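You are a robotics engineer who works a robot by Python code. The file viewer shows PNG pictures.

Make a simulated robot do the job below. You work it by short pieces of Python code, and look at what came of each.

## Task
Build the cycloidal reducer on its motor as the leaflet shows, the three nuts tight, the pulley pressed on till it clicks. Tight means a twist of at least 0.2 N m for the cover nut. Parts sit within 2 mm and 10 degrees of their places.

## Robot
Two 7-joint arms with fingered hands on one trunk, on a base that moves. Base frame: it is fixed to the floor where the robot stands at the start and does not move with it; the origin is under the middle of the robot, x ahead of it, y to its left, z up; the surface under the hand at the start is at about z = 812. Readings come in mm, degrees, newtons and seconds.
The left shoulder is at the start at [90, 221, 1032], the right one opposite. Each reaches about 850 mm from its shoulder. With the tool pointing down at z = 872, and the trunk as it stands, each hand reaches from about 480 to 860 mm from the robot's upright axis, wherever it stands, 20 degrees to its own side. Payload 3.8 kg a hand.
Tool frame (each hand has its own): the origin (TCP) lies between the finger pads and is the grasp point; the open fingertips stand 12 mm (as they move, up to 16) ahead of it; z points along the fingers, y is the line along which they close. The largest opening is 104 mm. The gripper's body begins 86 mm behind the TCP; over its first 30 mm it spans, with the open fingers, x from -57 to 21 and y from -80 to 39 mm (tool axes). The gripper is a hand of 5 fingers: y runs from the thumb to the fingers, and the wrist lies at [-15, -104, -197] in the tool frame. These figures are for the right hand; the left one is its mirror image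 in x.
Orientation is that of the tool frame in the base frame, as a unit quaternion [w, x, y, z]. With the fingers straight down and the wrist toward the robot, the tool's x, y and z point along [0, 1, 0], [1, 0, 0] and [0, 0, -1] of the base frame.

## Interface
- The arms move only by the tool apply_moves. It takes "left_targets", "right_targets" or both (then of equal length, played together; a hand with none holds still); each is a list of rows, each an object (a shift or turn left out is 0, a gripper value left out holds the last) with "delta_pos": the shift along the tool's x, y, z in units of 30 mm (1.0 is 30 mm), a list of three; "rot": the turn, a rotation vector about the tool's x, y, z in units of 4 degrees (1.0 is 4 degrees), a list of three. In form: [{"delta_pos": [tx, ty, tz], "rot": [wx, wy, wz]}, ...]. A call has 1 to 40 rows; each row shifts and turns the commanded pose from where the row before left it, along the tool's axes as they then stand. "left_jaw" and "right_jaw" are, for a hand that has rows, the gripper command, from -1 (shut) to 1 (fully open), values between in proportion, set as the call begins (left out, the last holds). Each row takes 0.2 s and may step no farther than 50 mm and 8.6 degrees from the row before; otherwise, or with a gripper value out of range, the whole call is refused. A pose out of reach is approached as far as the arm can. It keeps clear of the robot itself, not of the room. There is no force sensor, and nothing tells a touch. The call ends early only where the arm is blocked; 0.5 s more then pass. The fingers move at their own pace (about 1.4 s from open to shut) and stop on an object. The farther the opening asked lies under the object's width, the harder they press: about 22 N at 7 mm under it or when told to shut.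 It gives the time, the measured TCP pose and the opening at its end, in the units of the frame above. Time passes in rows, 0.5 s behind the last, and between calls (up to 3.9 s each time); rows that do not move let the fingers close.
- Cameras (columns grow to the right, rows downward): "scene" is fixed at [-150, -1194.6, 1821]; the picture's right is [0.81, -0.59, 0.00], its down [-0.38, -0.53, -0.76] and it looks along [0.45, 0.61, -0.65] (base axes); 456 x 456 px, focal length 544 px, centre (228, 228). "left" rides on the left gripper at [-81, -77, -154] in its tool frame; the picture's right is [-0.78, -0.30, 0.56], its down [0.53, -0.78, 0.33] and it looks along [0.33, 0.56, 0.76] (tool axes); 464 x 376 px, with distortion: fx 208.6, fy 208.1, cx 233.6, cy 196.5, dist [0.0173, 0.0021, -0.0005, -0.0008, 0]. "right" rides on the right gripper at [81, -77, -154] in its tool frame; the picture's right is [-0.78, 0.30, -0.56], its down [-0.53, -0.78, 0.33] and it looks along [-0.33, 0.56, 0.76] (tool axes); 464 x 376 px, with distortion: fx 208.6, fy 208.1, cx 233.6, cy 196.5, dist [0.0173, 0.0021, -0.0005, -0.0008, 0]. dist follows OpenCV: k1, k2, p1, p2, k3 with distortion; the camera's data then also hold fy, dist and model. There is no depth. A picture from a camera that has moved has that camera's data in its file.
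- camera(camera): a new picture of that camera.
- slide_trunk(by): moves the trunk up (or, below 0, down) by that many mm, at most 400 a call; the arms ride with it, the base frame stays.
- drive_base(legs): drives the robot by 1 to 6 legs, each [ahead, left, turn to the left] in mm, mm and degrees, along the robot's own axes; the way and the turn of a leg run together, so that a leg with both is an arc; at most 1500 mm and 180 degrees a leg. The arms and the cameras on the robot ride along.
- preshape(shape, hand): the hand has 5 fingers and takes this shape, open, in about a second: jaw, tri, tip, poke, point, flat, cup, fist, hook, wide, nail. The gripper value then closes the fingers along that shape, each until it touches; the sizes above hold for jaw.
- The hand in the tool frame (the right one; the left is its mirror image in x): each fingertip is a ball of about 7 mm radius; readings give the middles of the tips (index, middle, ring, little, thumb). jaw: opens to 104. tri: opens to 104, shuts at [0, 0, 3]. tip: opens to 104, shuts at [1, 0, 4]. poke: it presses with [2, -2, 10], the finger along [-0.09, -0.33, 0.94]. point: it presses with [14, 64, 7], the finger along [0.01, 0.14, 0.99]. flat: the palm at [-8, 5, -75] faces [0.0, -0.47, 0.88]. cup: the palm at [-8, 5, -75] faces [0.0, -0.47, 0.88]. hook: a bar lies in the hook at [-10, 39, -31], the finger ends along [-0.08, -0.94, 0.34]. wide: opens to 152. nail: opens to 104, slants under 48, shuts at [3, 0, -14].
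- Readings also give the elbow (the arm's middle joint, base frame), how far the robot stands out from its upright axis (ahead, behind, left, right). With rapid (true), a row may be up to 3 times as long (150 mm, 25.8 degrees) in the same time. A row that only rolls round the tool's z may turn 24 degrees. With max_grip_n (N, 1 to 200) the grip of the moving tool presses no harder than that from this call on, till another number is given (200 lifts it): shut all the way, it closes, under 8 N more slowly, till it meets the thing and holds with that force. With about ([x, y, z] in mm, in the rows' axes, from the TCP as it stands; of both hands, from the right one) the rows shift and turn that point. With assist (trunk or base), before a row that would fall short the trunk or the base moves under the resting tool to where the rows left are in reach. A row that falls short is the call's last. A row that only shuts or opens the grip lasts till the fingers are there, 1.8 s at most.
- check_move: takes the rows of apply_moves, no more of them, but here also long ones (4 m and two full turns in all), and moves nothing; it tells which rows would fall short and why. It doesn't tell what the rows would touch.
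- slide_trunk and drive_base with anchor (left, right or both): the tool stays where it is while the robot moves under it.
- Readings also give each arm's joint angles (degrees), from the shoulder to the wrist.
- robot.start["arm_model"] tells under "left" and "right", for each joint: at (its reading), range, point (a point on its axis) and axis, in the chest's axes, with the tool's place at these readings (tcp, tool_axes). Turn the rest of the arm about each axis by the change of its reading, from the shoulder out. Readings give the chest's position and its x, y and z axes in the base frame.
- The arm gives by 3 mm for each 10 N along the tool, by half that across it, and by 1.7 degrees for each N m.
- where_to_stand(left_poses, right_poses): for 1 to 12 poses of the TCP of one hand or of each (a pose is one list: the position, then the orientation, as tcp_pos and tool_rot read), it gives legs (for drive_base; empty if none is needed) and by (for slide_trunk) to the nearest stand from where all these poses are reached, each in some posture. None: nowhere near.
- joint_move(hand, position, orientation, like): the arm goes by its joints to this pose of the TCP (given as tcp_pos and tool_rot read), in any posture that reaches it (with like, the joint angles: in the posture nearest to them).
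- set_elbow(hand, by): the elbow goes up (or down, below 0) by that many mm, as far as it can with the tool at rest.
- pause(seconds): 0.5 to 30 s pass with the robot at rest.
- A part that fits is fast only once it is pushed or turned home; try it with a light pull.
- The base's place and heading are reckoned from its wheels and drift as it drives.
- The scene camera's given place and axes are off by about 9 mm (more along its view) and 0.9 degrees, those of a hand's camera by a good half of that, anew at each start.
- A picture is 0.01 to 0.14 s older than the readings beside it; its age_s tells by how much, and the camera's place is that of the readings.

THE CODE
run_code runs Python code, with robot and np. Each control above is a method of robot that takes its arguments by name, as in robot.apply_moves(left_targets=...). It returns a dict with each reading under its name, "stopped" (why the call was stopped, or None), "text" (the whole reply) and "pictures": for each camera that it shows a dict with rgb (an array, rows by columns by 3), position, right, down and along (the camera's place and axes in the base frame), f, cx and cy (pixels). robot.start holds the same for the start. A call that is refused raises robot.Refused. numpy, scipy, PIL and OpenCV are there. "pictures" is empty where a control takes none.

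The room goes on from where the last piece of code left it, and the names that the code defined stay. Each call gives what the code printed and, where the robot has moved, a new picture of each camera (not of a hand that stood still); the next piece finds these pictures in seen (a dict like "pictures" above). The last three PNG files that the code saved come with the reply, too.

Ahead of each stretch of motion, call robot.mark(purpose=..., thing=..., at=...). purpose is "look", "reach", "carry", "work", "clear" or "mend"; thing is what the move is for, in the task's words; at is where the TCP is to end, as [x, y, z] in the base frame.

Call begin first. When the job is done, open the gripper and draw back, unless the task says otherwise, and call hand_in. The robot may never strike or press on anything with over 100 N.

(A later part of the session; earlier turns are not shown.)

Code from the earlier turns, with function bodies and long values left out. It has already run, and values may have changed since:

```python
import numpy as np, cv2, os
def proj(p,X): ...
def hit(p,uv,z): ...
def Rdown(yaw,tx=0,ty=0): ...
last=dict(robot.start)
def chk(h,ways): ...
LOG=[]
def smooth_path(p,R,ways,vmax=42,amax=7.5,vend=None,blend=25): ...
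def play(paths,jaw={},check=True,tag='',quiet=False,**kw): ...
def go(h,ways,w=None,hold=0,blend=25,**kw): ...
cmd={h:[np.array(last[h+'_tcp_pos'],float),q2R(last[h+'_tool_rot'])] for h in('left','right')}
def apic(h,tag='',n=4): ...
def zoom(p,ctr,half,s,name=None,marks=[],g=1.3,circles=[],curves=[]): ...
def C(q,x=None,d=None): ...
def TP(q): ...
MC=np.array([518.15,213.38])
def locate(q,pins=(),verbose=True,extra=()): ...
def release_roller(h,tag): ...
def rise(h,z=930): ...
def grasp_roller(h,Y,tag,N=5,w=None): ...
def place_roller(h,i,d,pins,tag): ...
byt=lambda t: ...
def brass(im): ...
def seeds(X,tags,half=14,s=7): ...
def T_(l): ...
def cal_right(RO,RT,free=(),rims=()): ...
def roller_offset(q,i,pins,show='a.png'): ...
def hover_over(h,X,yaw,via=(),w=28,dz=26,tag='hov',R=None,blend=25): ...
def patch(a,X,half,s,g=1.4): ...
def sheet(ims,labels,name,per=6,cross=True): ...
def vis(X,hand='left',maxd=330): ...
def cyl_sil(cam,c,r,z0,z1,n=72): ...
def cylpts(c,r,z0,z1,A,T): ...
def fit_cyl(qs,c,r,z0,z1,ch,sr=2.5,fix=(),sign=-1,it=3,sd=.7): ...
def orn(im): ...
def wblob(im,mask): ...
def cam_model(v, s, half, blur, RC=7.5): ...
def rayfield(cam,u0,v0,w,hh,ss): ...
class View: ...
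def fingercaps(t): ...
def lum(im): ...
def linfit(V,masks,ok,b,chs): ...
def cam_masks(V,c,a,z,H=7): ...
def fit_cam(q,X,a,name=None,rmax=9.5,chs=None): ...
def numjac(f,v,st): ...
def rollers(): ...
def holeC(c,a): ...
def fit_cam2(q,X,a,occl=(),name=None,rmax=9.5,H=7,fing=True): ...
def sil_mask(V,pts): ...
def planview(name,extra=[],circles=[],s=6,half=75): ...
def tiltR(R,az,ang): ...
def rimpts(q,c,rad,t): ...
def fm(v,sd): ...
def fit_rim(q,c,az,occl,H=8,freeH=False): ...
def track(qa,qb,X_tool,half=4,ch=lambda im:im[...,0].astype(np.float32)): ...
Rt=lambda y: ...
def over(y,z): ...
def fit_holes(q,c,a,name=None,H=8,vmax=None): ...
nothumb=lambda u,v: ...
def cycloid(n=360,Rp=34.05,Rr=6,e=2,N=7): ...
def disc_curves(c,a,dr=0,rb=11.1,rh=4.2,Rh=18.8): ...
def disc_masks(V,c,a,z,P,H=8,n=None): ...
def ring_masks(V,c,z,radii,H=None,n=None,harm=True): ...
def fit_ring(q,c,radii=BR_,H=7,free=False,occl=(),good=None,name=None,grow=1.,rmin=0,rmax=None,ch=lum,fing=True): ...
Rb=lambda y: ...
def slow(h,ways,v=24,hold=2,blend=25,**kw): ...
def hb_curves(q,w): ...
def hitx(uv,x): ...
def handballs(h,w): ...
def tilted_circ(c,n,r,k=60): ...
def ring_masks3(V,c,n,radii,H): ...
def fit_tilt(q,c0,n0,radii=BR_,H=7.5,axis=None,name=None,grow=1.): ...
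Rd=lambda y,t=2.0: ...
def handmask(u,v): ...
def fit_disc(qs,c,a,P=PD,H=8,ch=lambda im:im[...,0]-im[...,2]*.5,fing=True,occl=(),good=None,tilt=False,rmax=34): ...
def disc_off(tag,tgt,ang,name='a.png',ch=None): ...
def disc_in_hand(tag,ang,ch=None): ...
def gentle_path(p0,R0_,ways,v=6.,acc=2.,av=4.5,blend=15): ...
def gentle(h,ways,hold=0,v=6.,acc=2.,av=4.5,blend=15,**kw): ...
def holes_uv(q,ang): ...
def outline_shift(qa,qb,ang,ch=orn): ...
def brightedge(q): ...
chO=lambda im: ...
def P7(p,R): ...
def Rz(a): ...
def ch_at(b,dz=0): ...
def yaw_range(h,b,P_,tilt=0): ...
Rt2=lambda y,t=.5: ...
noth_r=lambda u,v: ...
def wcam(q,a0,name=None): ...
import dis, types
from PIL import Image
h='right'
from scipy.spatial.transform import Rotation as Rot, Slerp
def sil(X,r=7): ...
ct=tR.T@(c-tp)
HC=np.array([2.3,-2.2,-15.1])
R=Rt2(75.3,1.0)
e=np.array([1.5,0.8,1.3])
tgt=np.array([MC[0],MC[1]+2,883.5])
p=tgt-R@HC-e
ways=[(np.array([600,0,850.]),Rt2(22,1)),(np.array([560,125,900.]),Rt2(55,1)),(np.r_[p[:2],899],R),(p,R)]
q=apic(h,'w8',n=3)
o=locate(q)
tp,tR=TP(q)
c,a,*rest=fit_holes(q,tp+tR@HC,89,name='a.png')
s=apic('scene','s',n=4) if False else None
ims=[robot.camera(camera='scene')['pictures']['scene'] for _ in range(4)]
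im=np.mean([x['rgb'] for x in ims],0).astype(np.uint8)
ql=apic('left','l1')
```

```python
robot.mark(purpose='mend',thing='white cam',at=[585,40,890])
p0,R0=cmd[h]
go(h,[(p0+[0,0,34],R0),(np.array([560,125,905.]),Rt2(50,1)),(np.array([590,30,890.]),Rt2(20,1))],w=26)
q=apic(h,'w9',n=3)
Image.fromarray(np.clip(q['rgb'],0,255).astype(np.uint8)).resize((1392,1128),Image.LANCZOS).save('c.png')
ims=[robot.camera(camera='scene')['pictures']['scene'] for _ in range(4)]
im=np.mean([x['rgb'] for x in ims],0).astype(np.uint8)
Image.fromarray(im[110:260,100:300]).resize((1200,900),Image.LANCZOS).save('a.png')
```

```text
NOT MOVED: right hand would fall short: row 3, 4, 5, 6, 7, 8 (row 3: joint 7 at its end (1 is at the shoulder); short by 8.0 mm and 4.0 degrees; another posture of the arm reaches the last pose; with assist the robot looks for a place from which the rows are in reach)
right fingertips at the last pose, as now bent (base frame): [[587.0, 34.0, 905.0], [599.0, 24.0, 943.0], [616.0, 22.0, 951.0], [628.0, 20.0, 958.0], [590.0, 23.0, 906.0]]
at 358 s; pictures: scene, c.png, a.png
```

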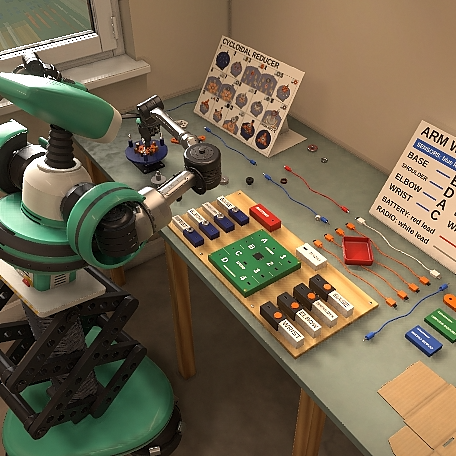

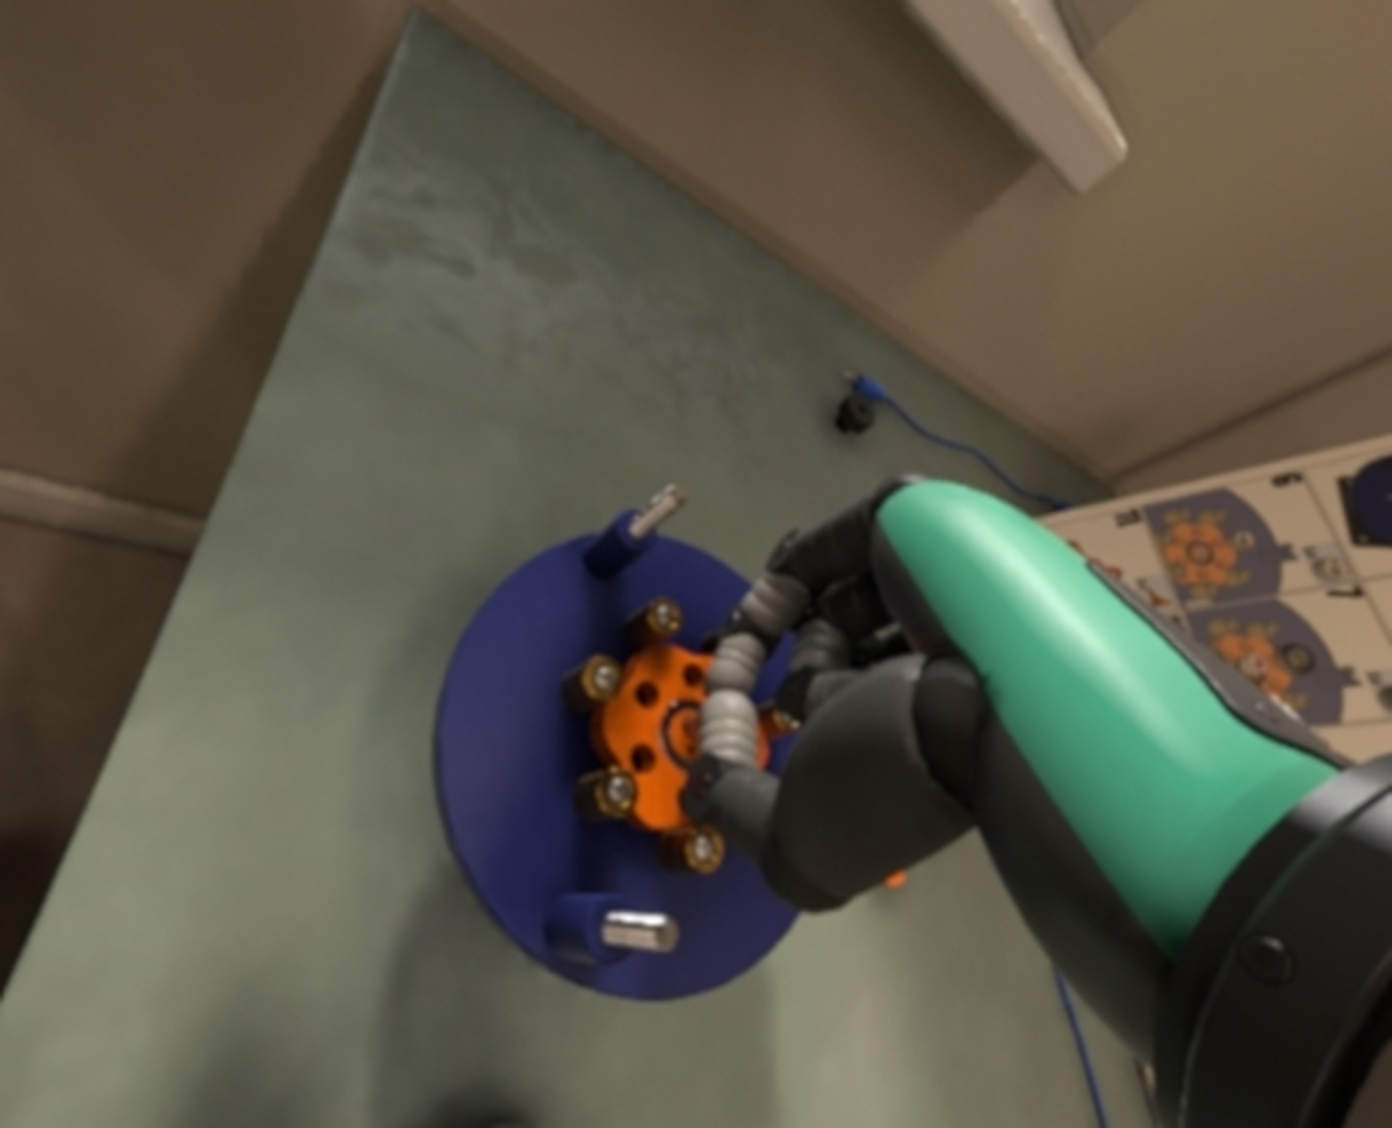

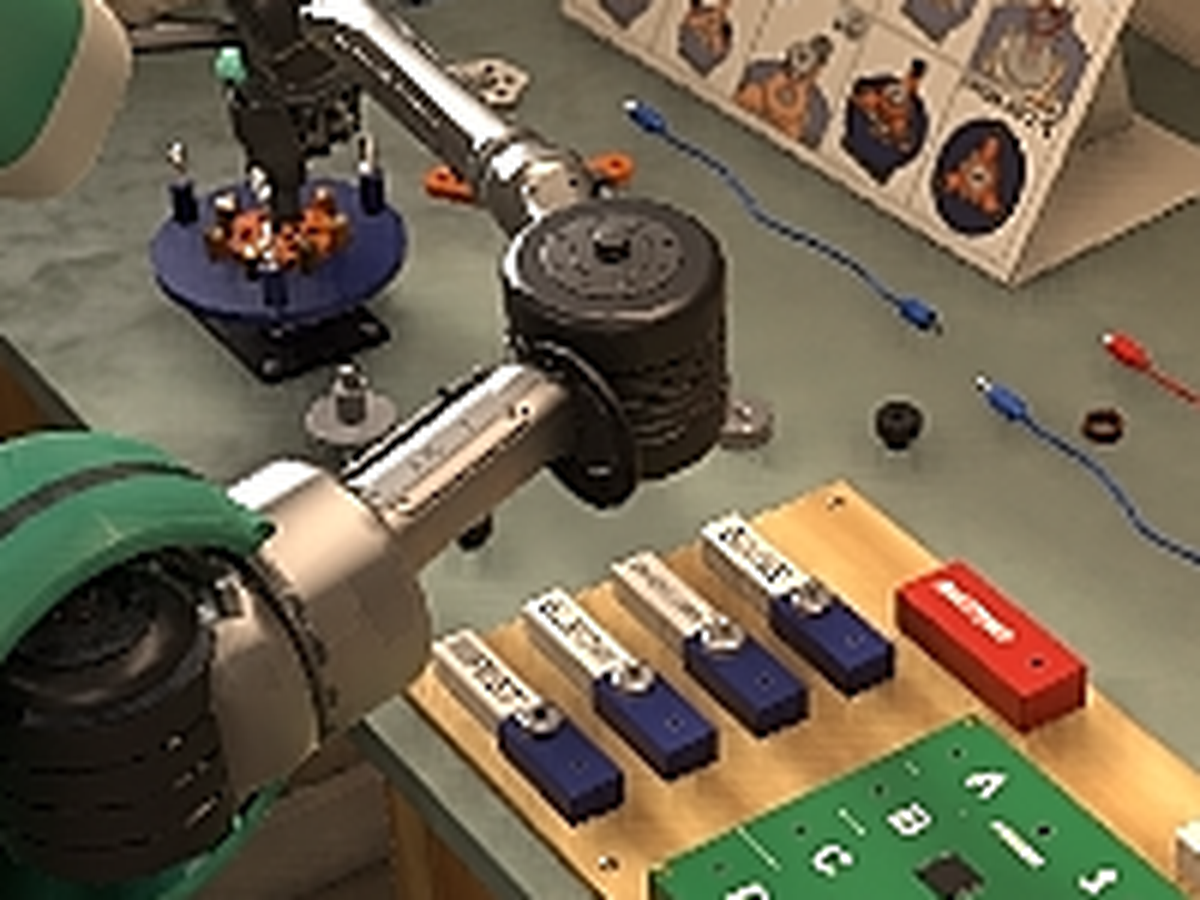

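```python
p0,R0=cmd[h]
go(h,[(p0+[0,0,35],Rt2(71,1)),(np.array([550,150,905.]),Rt2(42,1)),(np.array([590,30,890.]),Rt2(15,1))],w=26)
q=apic(h,'w9',n=3)
Image.fromarray(np.clip(q['rgb'],0,255).astype(np.uint8)).resize((1392,1128),Image.LANCZOS).save('c.png')
ims=[robot.camera(camera='scene')['pictures']['scene'] for _ in range(4)]
im=np.mean([x['rgb'] for x in ims],0).astype(np.uint8)
Image.fromarray(im[110:260,100:300]).resize((1200,900),Image.LANCZOS).save('a.png')
```

```text
NOT MOVED: right hand would fall short: row 3, 4, 5, 6, 7, 8, 9, 10 (row 3: joint 7 at its end (1 is at the shoulder); short by 3.0 mm and 7.0 degrees; another posture of the arm reaches the last pose; with assist the robot looks for a place from which the rows are in reach)
right fingertips at the last pose, as now bent (base frame): [[587.0, 34.0, 905.0], [599.0, 23.0, 943.0], [616.0, 20.0, 951.0], [627.0, 17.0, 957.0], [589.0, 23.0, 906.0]]
at 358 s; pictures: scene, c.png, a.png
```

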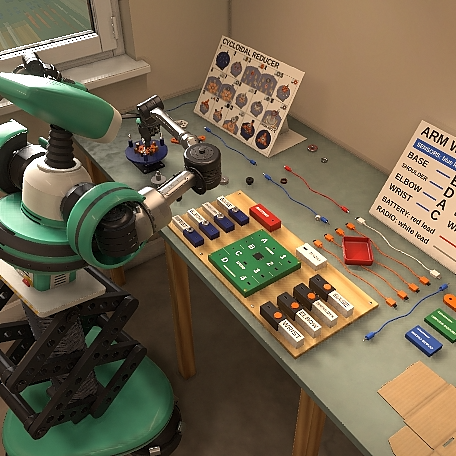

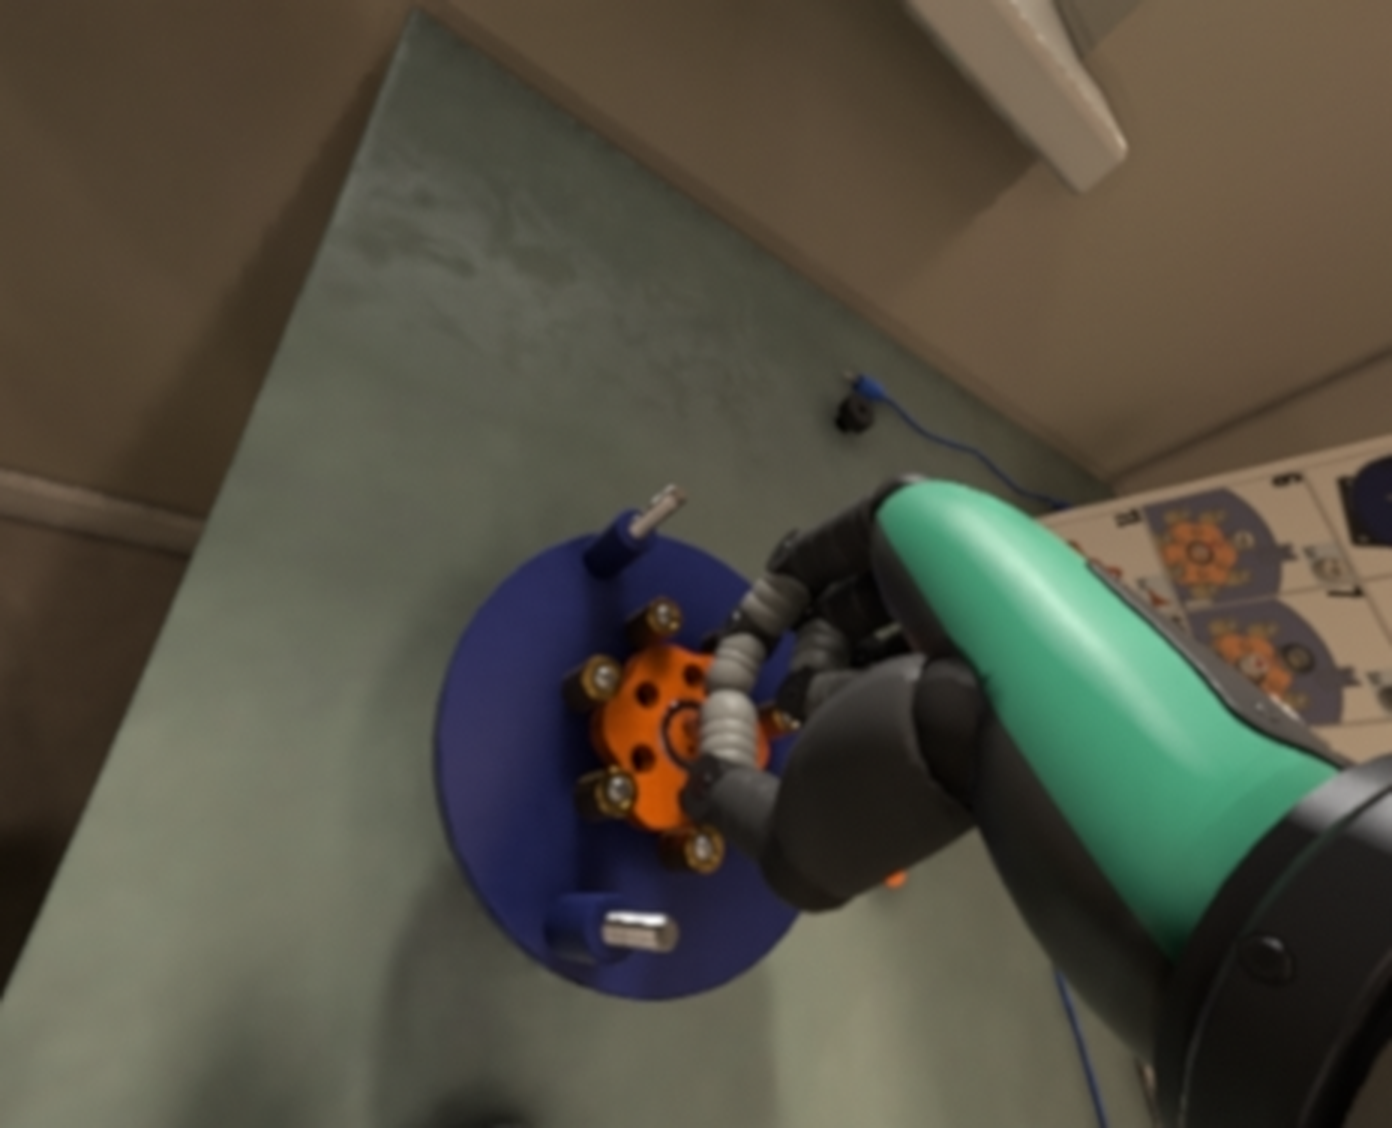

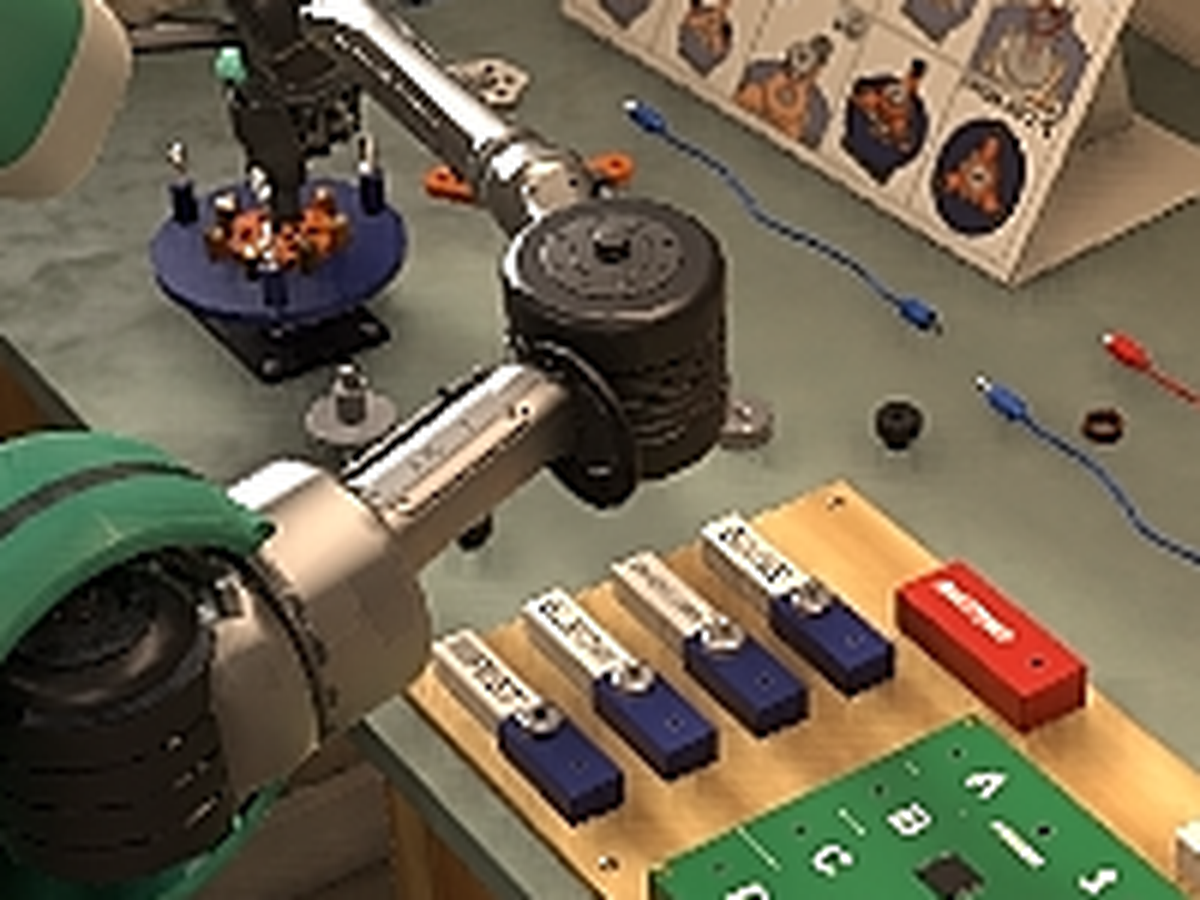

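```python
print(robot.start['arm_model']['right'] if False else '')
print(last['right_joint angles'], last.get("right joints allow a turn about the tool's z of"))
p0,R0=cmd[h]
for ways in ([(p0+[0,0,35],R0)],[(p0+[0,0,35],Rt2(71,1))],[(p0+[0,0,35],Rt2(71,1)),(p0+[0,0,38],Rt2(50,1))],[(p0+[0,0,35],Rt2(71,1)),(np.array([550,150,905.]),Rt2(42,1))],[(p0+[0,0,35],Rt2(71,1)),(np.array([550,150,905.]),Rt2(55,1))],[(p0+[0,0,35],Rt2(71,1)),(np.array([560,125,905.]),Rt2(55,1)),(np.array([590,30,890.]),Rt2(25,1))]):
    print(chk(h,ways).split('\n')[0])
pp=smooth_path(p0,R0,[(p0+[0,0,35],Rt2(71,1)),(np.array([550,150,905.]),Rt2(42,1)),(np.array([590,30,890.]),Rt2(15,1))])
for p_,R_ in pp: print(p_.round(1), np.degrees(np.arctan2(R_[1,1],R_[0,1])).round(1))
```

```text
[109.0, 1.3, -87.9, 80.0, -102.2, 56.2, -157.1] [80.0, 0.0]
every row is in reach
right hand would fall short: row 1 (row 1: joint 7 at its end (1 is at the shoulder); short by 30.0 mm and 62.0 degrees; no clear posture reaches the last pose from here; it does with the base 100.0 mm ahead and 0.0 to the left; it does with the tool turned by [30.0, 3.0, 0.0] degrees about the base axes; with assist the robot looks for a place from which the rows are in reach)
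right hand would fall short: row 1, 2 (row 1: joint 7 at its end (1 is at the shoulder); short by 30.0 mm and 62.0 degrees; another posture of the arm reaches the last pose; with assist the robot looks for a place from which the rows are in reach)
right hand would fall short: row 1, 2 (row 1: joint 7 at its end (1 is at the shoulder); short by 30.0 mm and 62.0 degrees; another posture of the arm reaches the last pose; with assist the robot looks for a place from which the rows are in reach)
right hand would fall short: row 1, 2 (row 1: joint 7 at its end (1 is at the shoulder); short by 30.0 mm and 62.0 degrees; another posture of the arm reaches the last pose; with assist the robot looks for a place from which the rows are in reach)
right hand would fall short: row 1, 2, 3 (row 1: joint 7 at its end (1 is at the shoulder); short by 30.0 mm and 62.0 degrees; another posture of the arm reaches the last pose; with assist the robot looks for a place from which the rows are in reach)
[519.7 216.3 869.4] 74.8
[519.7 216.3 873. ] 82.1
[519.7 216.3 876.6] 89.5
[519.7 216.3 880.3] 96.9
[519.7 216.3 883.9] 104.3
[519.7 216.3 887.5] 111.7
[519.7 216.3 891.2] 119.0
[519.7 216.3 894.8] 126.4
[519.7 216.3 898.5] 133.8
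[521.  213.6 901.6] 141.2
[527.3 199.7 902.9] 134.1
[535.  182.8 903.6] 126.7
[542.7 165.9 904.3] 119.3
[551.1 145.7 904.1] 111.9
[561.6 115.2 900.7] 104.5
[572.5  82.4 896.5] 97.1
[583.3  50.1 892.5] 89.9
[590.  30. 890.] 85.3
at 358 s; pictures: scene
```

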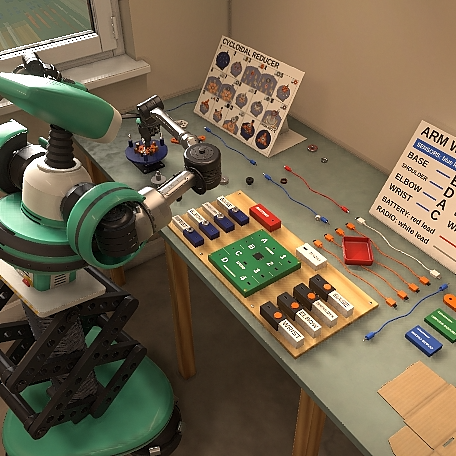

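```python
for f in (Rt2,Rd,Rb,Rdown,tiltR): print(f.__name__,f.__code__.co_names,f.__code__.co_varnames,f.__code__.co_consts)
yw=lambda R_: round(float(np.degrees(np.arctan2(R_[1,1],R_[0,1]))),1)
print(yw(Rt2(71,1)),yw(Rdown(71)),yw(cmd[h][1]),yw(TP(q)[1]))
dis.dis(Rt2)
```

```text
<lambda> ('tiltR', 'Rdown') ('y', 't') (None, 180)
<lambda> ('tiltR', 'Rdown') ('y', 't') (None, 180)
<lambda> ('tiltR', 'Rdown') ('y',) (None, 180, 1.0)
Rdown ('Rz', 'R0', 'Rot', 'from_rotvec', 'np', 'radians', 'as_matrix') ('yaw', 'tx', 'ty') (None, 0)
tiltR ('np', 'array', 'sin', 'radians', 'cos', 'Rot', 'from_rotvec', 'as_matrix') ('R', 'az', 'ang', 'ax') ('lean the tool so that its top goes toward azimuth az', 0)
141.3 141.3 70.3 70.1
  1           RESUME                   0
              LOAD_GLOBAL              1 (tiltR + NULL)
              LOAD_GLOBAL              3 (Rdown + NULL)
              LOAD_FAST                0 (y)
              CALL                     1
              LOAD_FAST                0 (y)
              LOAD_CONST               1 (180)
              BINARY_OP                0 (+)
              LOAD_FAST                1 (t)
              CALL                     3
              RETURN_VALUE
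at 358 s; pictures: none, as the robot has not moved
```

```python
R0=np.array([[0.,1,0],[1,0,0],[0,0,-1]])
def Rdown(yaw,tx=0,ty=0,_R0=R0.copy()):
    return Rot.from_rotvec([0,0,np.radians(yaw)]).as_matrix()@_R0@Rot.from_rotvec(np.radians([tx,ty,0])).as_matrix()
print(Rdown(-5), np.abs(Rdown(-5)-cmd['left'][1]).max())
import types, collections
use=collections.defaultdict(set)
def walk(co,name):
    for ins in dis.get_instructions(co):
        if ins.opname=='LOAD_GLOBAL': use[ins.argval].add(name)
    for k in co.co_consts:
        if isinstance(k,types.CodeType): walk(k,name)
for n_,f_ in list(globals().items()):
    if isinstance(f_,types.FunctionType) and f_.__code__.co_filename.startswith('code'): walk(f_.__code__,n_)
    if isinstance(f_,type) and n_=='View':
        for m_ in vars(f_).values():
            if isinstance(m_,types.FunctionType): walk(m_.__code__,'View')
for k,v in sorted(use.items()):
    if k in globals() and not callable(globals()[k]) and not isinstance(globals()[k],types.ModuleType): print(k,sorted(v)[:8])
pc,Rc=cmd[h]
go(h,[(pc+[0,0,35],Rt2(68,1)),(np.array([550,150,905.]),Rt2(45,1)),(np.array([590,30,890.]),Rt2(15,1))],w=26)
q=apic(h,'w9',n=3)
Image.fromarray(np.clip(q['rgb'],0,255).astype(np.uint8)).resize((1392,1128),Image.LANCZOS).save('c.png')
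```

```text
[[ 0.08715574  0.9961947   0.        ]
 [ 0.9961947  -0.08715574  0.        ]
 [ 0.          0.         -1.        ]] 0.0
AM ['fk', 'ik', 'yaw_range']
CAL ['bundle', 'cal_right', 'camat']
CAMSIDE ['cam_masks', 'fit_cam2', 'fit_holes']
CH_rel ['ch_at']
CYA ['disc_curves', 'disc_masks']
CYR ['disc_curves', 'disc_masks']
ERR ['hover_over']
ERRM ['carry_roller']
EX ['refit']
HC ['wcam']
HD ['disc_in_hand', 'disc_off', 'holes_uv', 'outline_shift']
HH ['over']
HOLD ['_ro', 'carry_roller', 'grasp_roller', 'insert_roller', 'roller_offset']
HR ['_ro', 'carry_roller', 'find_roller', 'fit_roller', 'grasp_roller', 'insert_roller', 'roller_offset']
LOG ['apic', 'byt', 'err', 'note', 'pic', 'vis']
MC ['_ro', 'cal_right', 'locate', 'over', 'planview', 'pol', 'refit', 'roller_offset']
NOM ['camat', 'toolpose']
OBS ['bundle', 'refit', 'showobs']
PA ['carry_roller', 'pinX', 'rollers']
PD ['disc_off', 'outline_shift']
PINCH ['grasp_roller']
POSTA ['posts']
PT ['refit', 'showobs']
QL0 ['yaw_range']
RP ['carry_roller', 'pinX', 'refit', 'rollers']
RPL ['_ro', 'cal_right', 'locate', 'roller_offset']
RPOST ['posts']
SH ['planview']
SHAPE ['_hb', 'handballs']
SX ['apic']
TH ['armclear']
TIPS ['bundle']
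TPL ['cal_right', 'locate']
V ['fm']
Xf ['fm']
Yf ['fm']
ZP ['_ro', 'cal_right', 'carry_roller', 'fit_rim', 'locate', 'posts', 'roller_offset', 'rollers']
ZPIN ['insert_roller', 'pinX', 'refit']
ZR ['refit']
cam ['sil']
cmd ['carry_roller', 'chk', 'err', 'gentle', 'go', 'grasp_roller', 'insert_roller', 'play']
ct ['hitx', 'hity']
h ['disc_in_hand', 'disc_off']
last ['chest', 'forearm_room', 'grasp_roller', 'guarded', 'note', 'rerr', 'status']
robot ['apic', 'carry_roller', 'chk', 'pic', 'play', 'release_roller']
use ['walk']
right tcp [589.2  29.  891.7] err [-0.8 -1.   1.7] roterr [ 0.12 -0.05 -0.05] w 26.0 elbow [461.2, -343.7, 1089.7] q [ 118   26  -93  106 -116   80 -101]
at 360 s; pictures: scene, right, c.png
```

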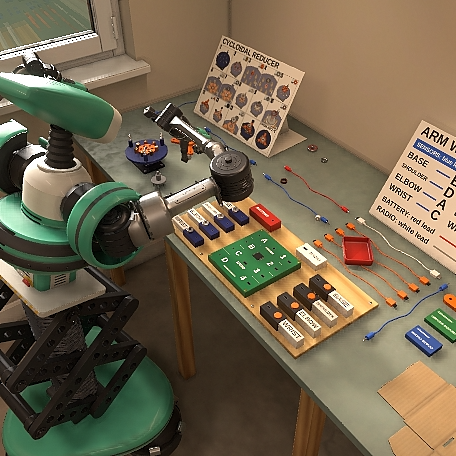

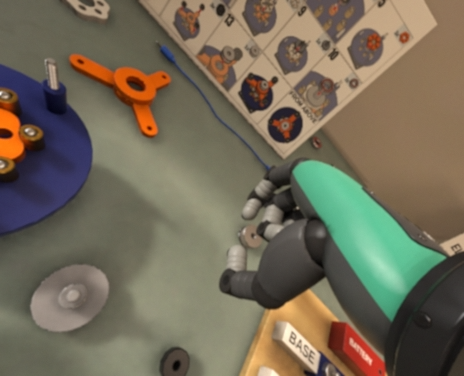

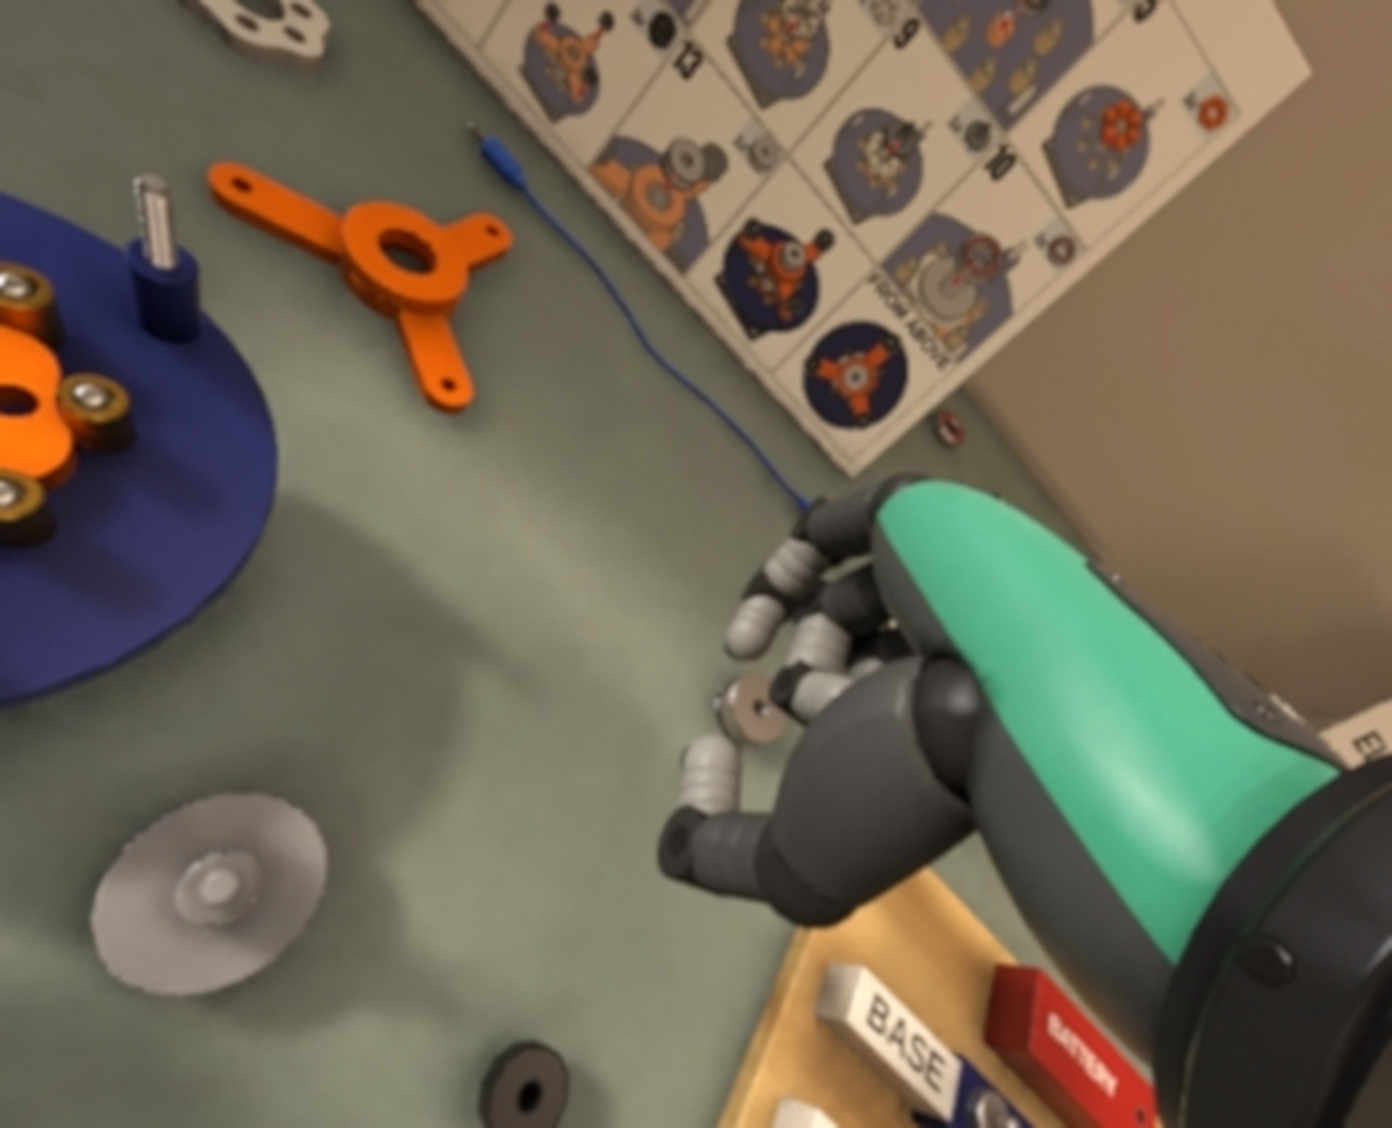

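```python
cm=C(q)
print(hit(cm,(232,252),805),hit(cm,(236,256),805))
zoom(cm,(238,252),36,11,'a.png')
sc=apic('scene','s2') if False else None
ims=[robot.camera(camera='scene')['pictures']['scene'] for _ in range(4)]
im=np.mean([x['rgb'] for x in ims],0).astype(np.uint8)
Image.fromarray(im[110:260,100:300]).resize((1200,900),Image.LANCZOS).save('b.png')
ql=apic('left','l2')
Image.fromarray(np.clip(ql['rgb'],0,255).astype(np.uint8)).resize((1392,1128),Image.LANCZOS).save('c.png')
```

```text
[622.63599877 -13.58185958 805.        ] [622.52604426 -21.70436111 805.        ]
at 360 s; pictures: a.png, b.png, c.png
```

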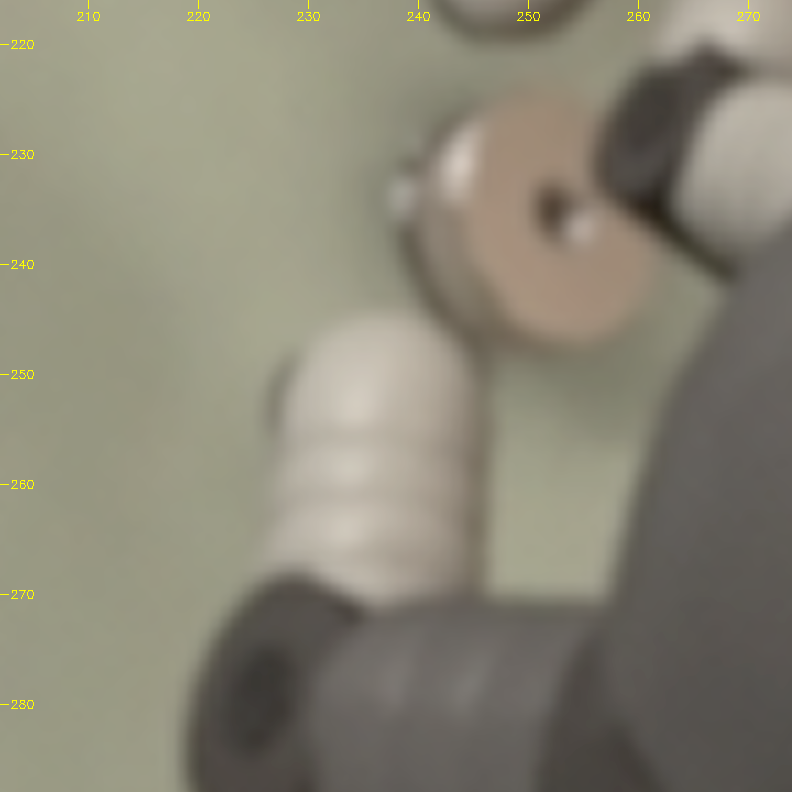

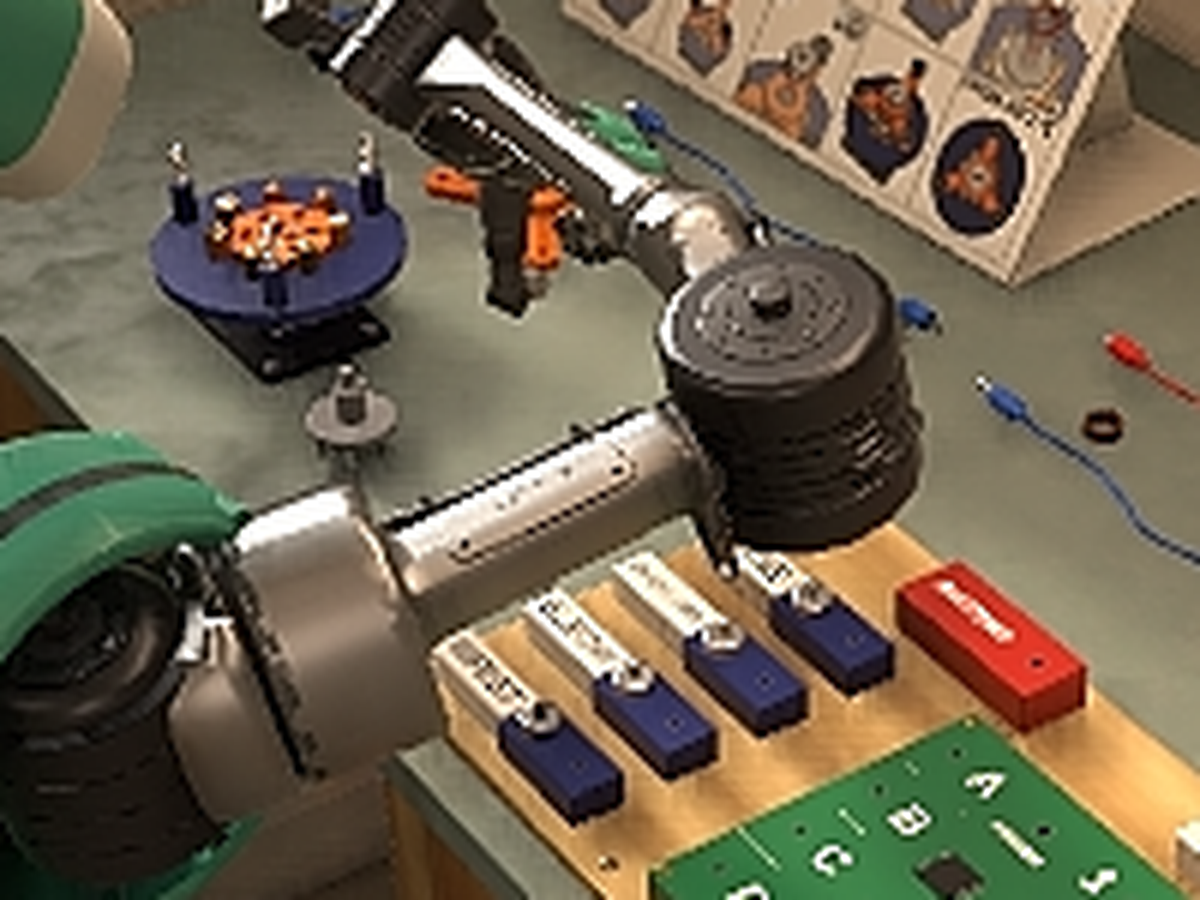

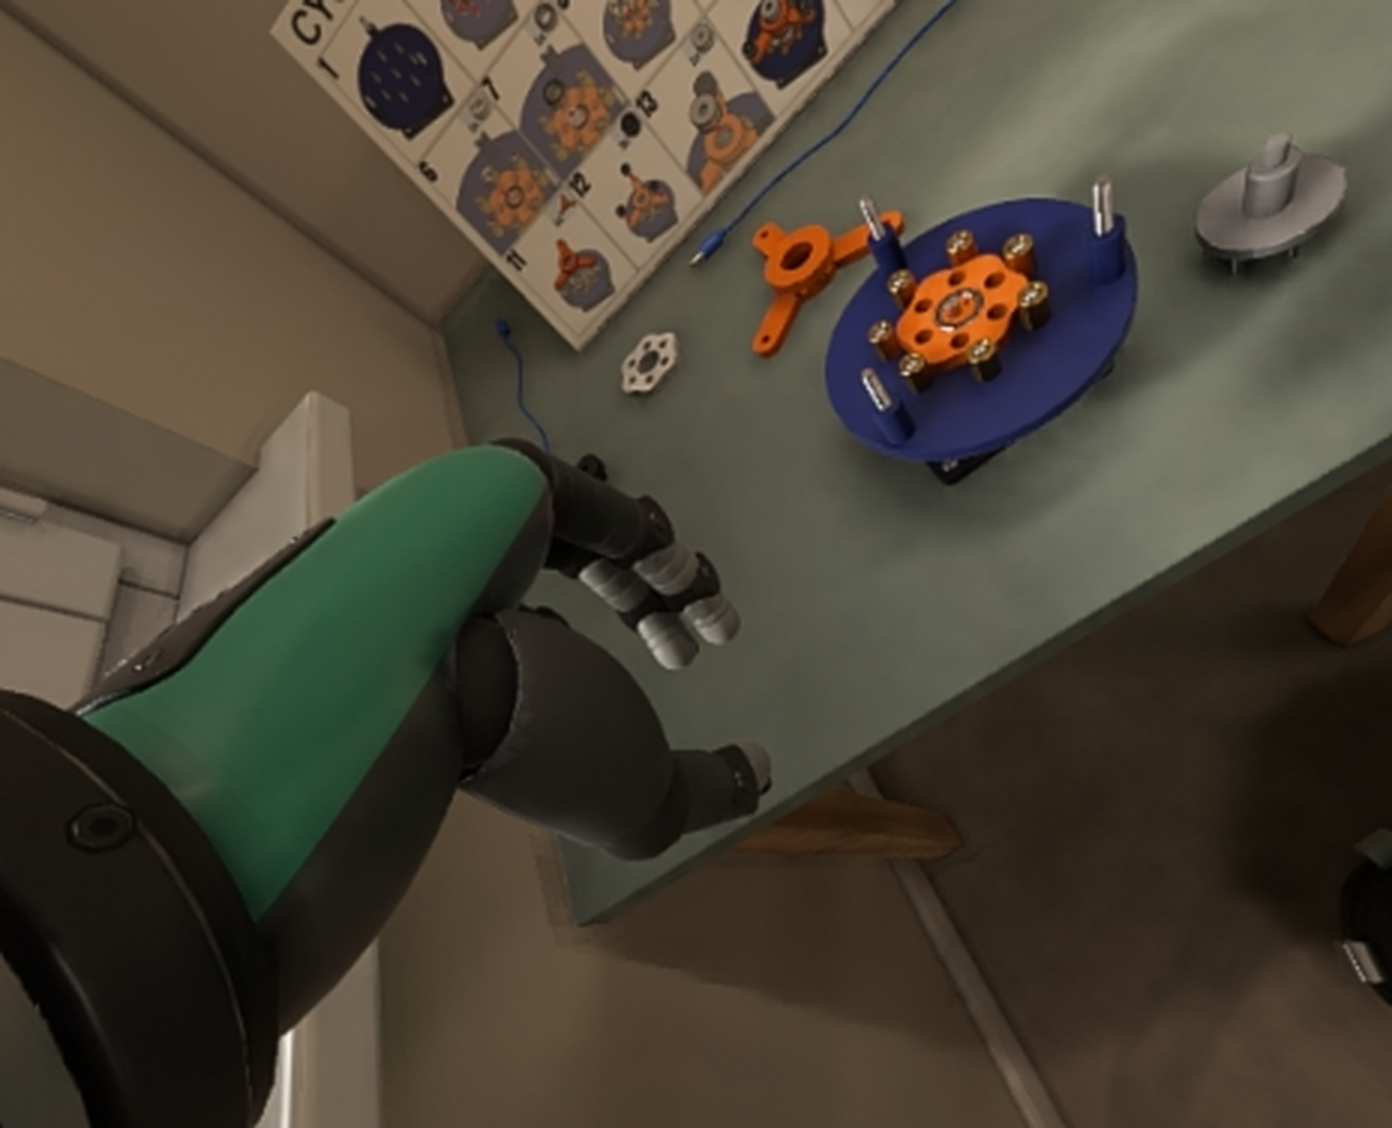

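```python
robot.mark(purpose='mend',thing='white cam',at=[625,-55,860])
go(h,[(np.array([625,-55,860.]),Rt2(5,1))])
q=apic(h,'w10',n=3)
Image.fromarray(np.clip(q['rgb'],0,255).astype(np.uint8)).resize((1392,1128),Image.LANCZOS).save('c.png')
```

```text
right tcp [627.8 -55.1 859.9] err [ 2.8 -0.1 -0.1] roterr [ 0.21 -0.21  0.11] w 26.0 elbow [447.0, -400.4, 1068.1] q [ 116   38  -96  110 -121   80  -98]
at 362 s; pictures: scene, right, c.png
```

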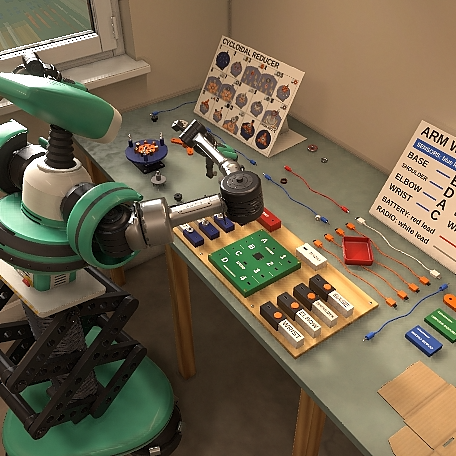

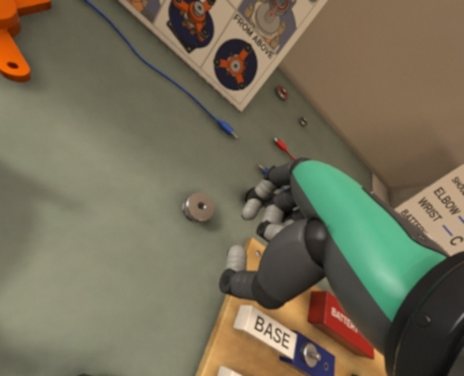

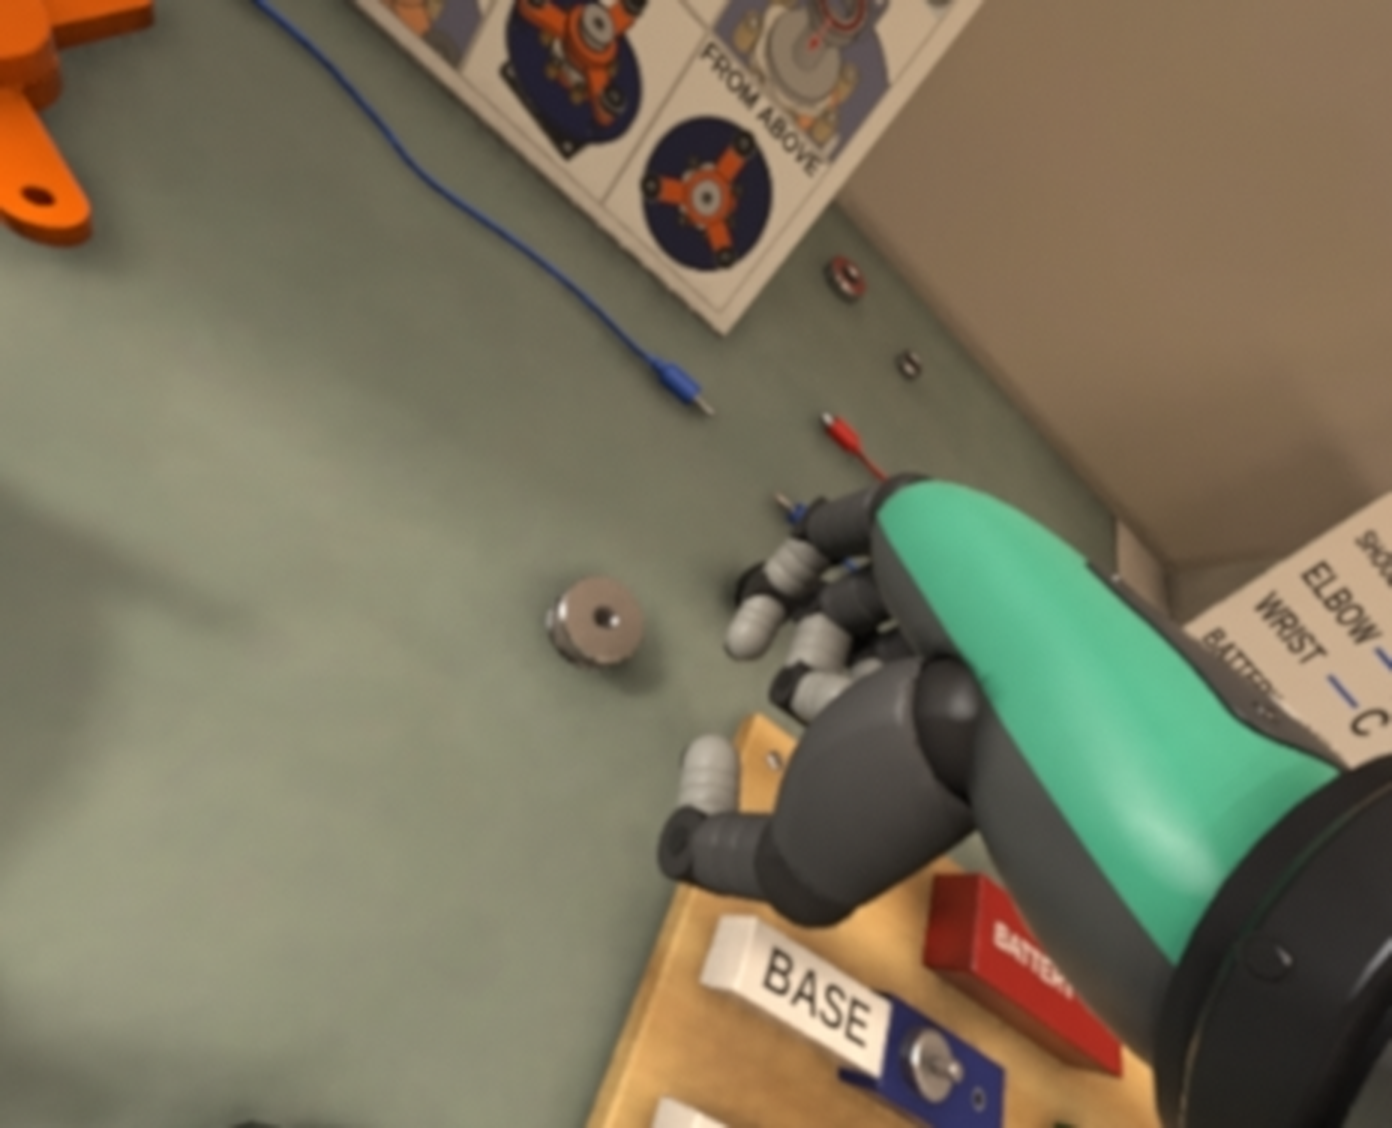

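```python
ims=[robot.camera(camera='scene')['pictures']['scene'] for _ in range(6)]
now=np.mean([x['rgb'] for x in ims],0)
SC=ims[0]
print([ (i,x.get('tag'),x.get('hand')) for i,x in enumerate(LOG) if isinstance(x,dict)][-25:])
old=s['rgb'].astype(float)
df=np.abs(now-old).max(2)
Image.fromarray(np.clip(df*3,0,255).astype(np.uint8)).resize((1368,1368),Image.NEAREST).save('a.png')
Image.fromarray(now.astype(np.uint8)).resize((1368,1368),Image.LANCZOS).save('b.png')
```

```text
[(159, 'wg', 'right'), (160, 'wg2', 'right'), (161, 'wh', 'right'), (162, 'wu', 'right'), (163, 'wv', 'right'), (164, 'ww', 'right'), (165, 'w2hov', 'right'), (166, 'w2g', 'right'), (167, 'w2h', 'right'), (168, 'w2u', 'right'), (169, 'w0', 'right'), (170, 'w1', 'right'), (171, 'w2', 'right'), (172, 'w3', 'right'), (173, 'w4', 'right'), (174, 'w5', 'right'), (175, 'w6', 'right'), (176, 'w7', 'right'), (177, 'w8', 'right'), (178, 'l1', 'left'), (179, 'w9', 'right'), (180, 'w9', 'right'), (181, 'w9', 'right'), (182, 'l2', 'left'), (183, 'w10', 'right')]
Traceback (most recent call last):
  File "code226", line 5, in <module>
    old=s['rgb'].astype(float)
        ~^^^^^^^
TypeError: 'NoneType' object is not subscriptable
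at 362 s; pictures: none, as the robot has not moved
```

```python
print([(i,x.get('tag')) for i,x in enumerate(LOG) if isinstance(x,dict) and x.get('hand')=='scene'])
old=robot.start['pictures']['scene']['rgb'].astype(float)
df=np.abs(now-old).max(2)
Image.fromarray(np.clip(df*3,0,255).astype(np.uint8)).resize((1368,1368),Image.NEAREST).save('a.png')
Image.fromarray(now.astype(np.uint8)).resize((1368,1368),Image.LANCZOS).save('b.png')
```

```text
[]
at 362 s; pictures: a.png, b.png
```

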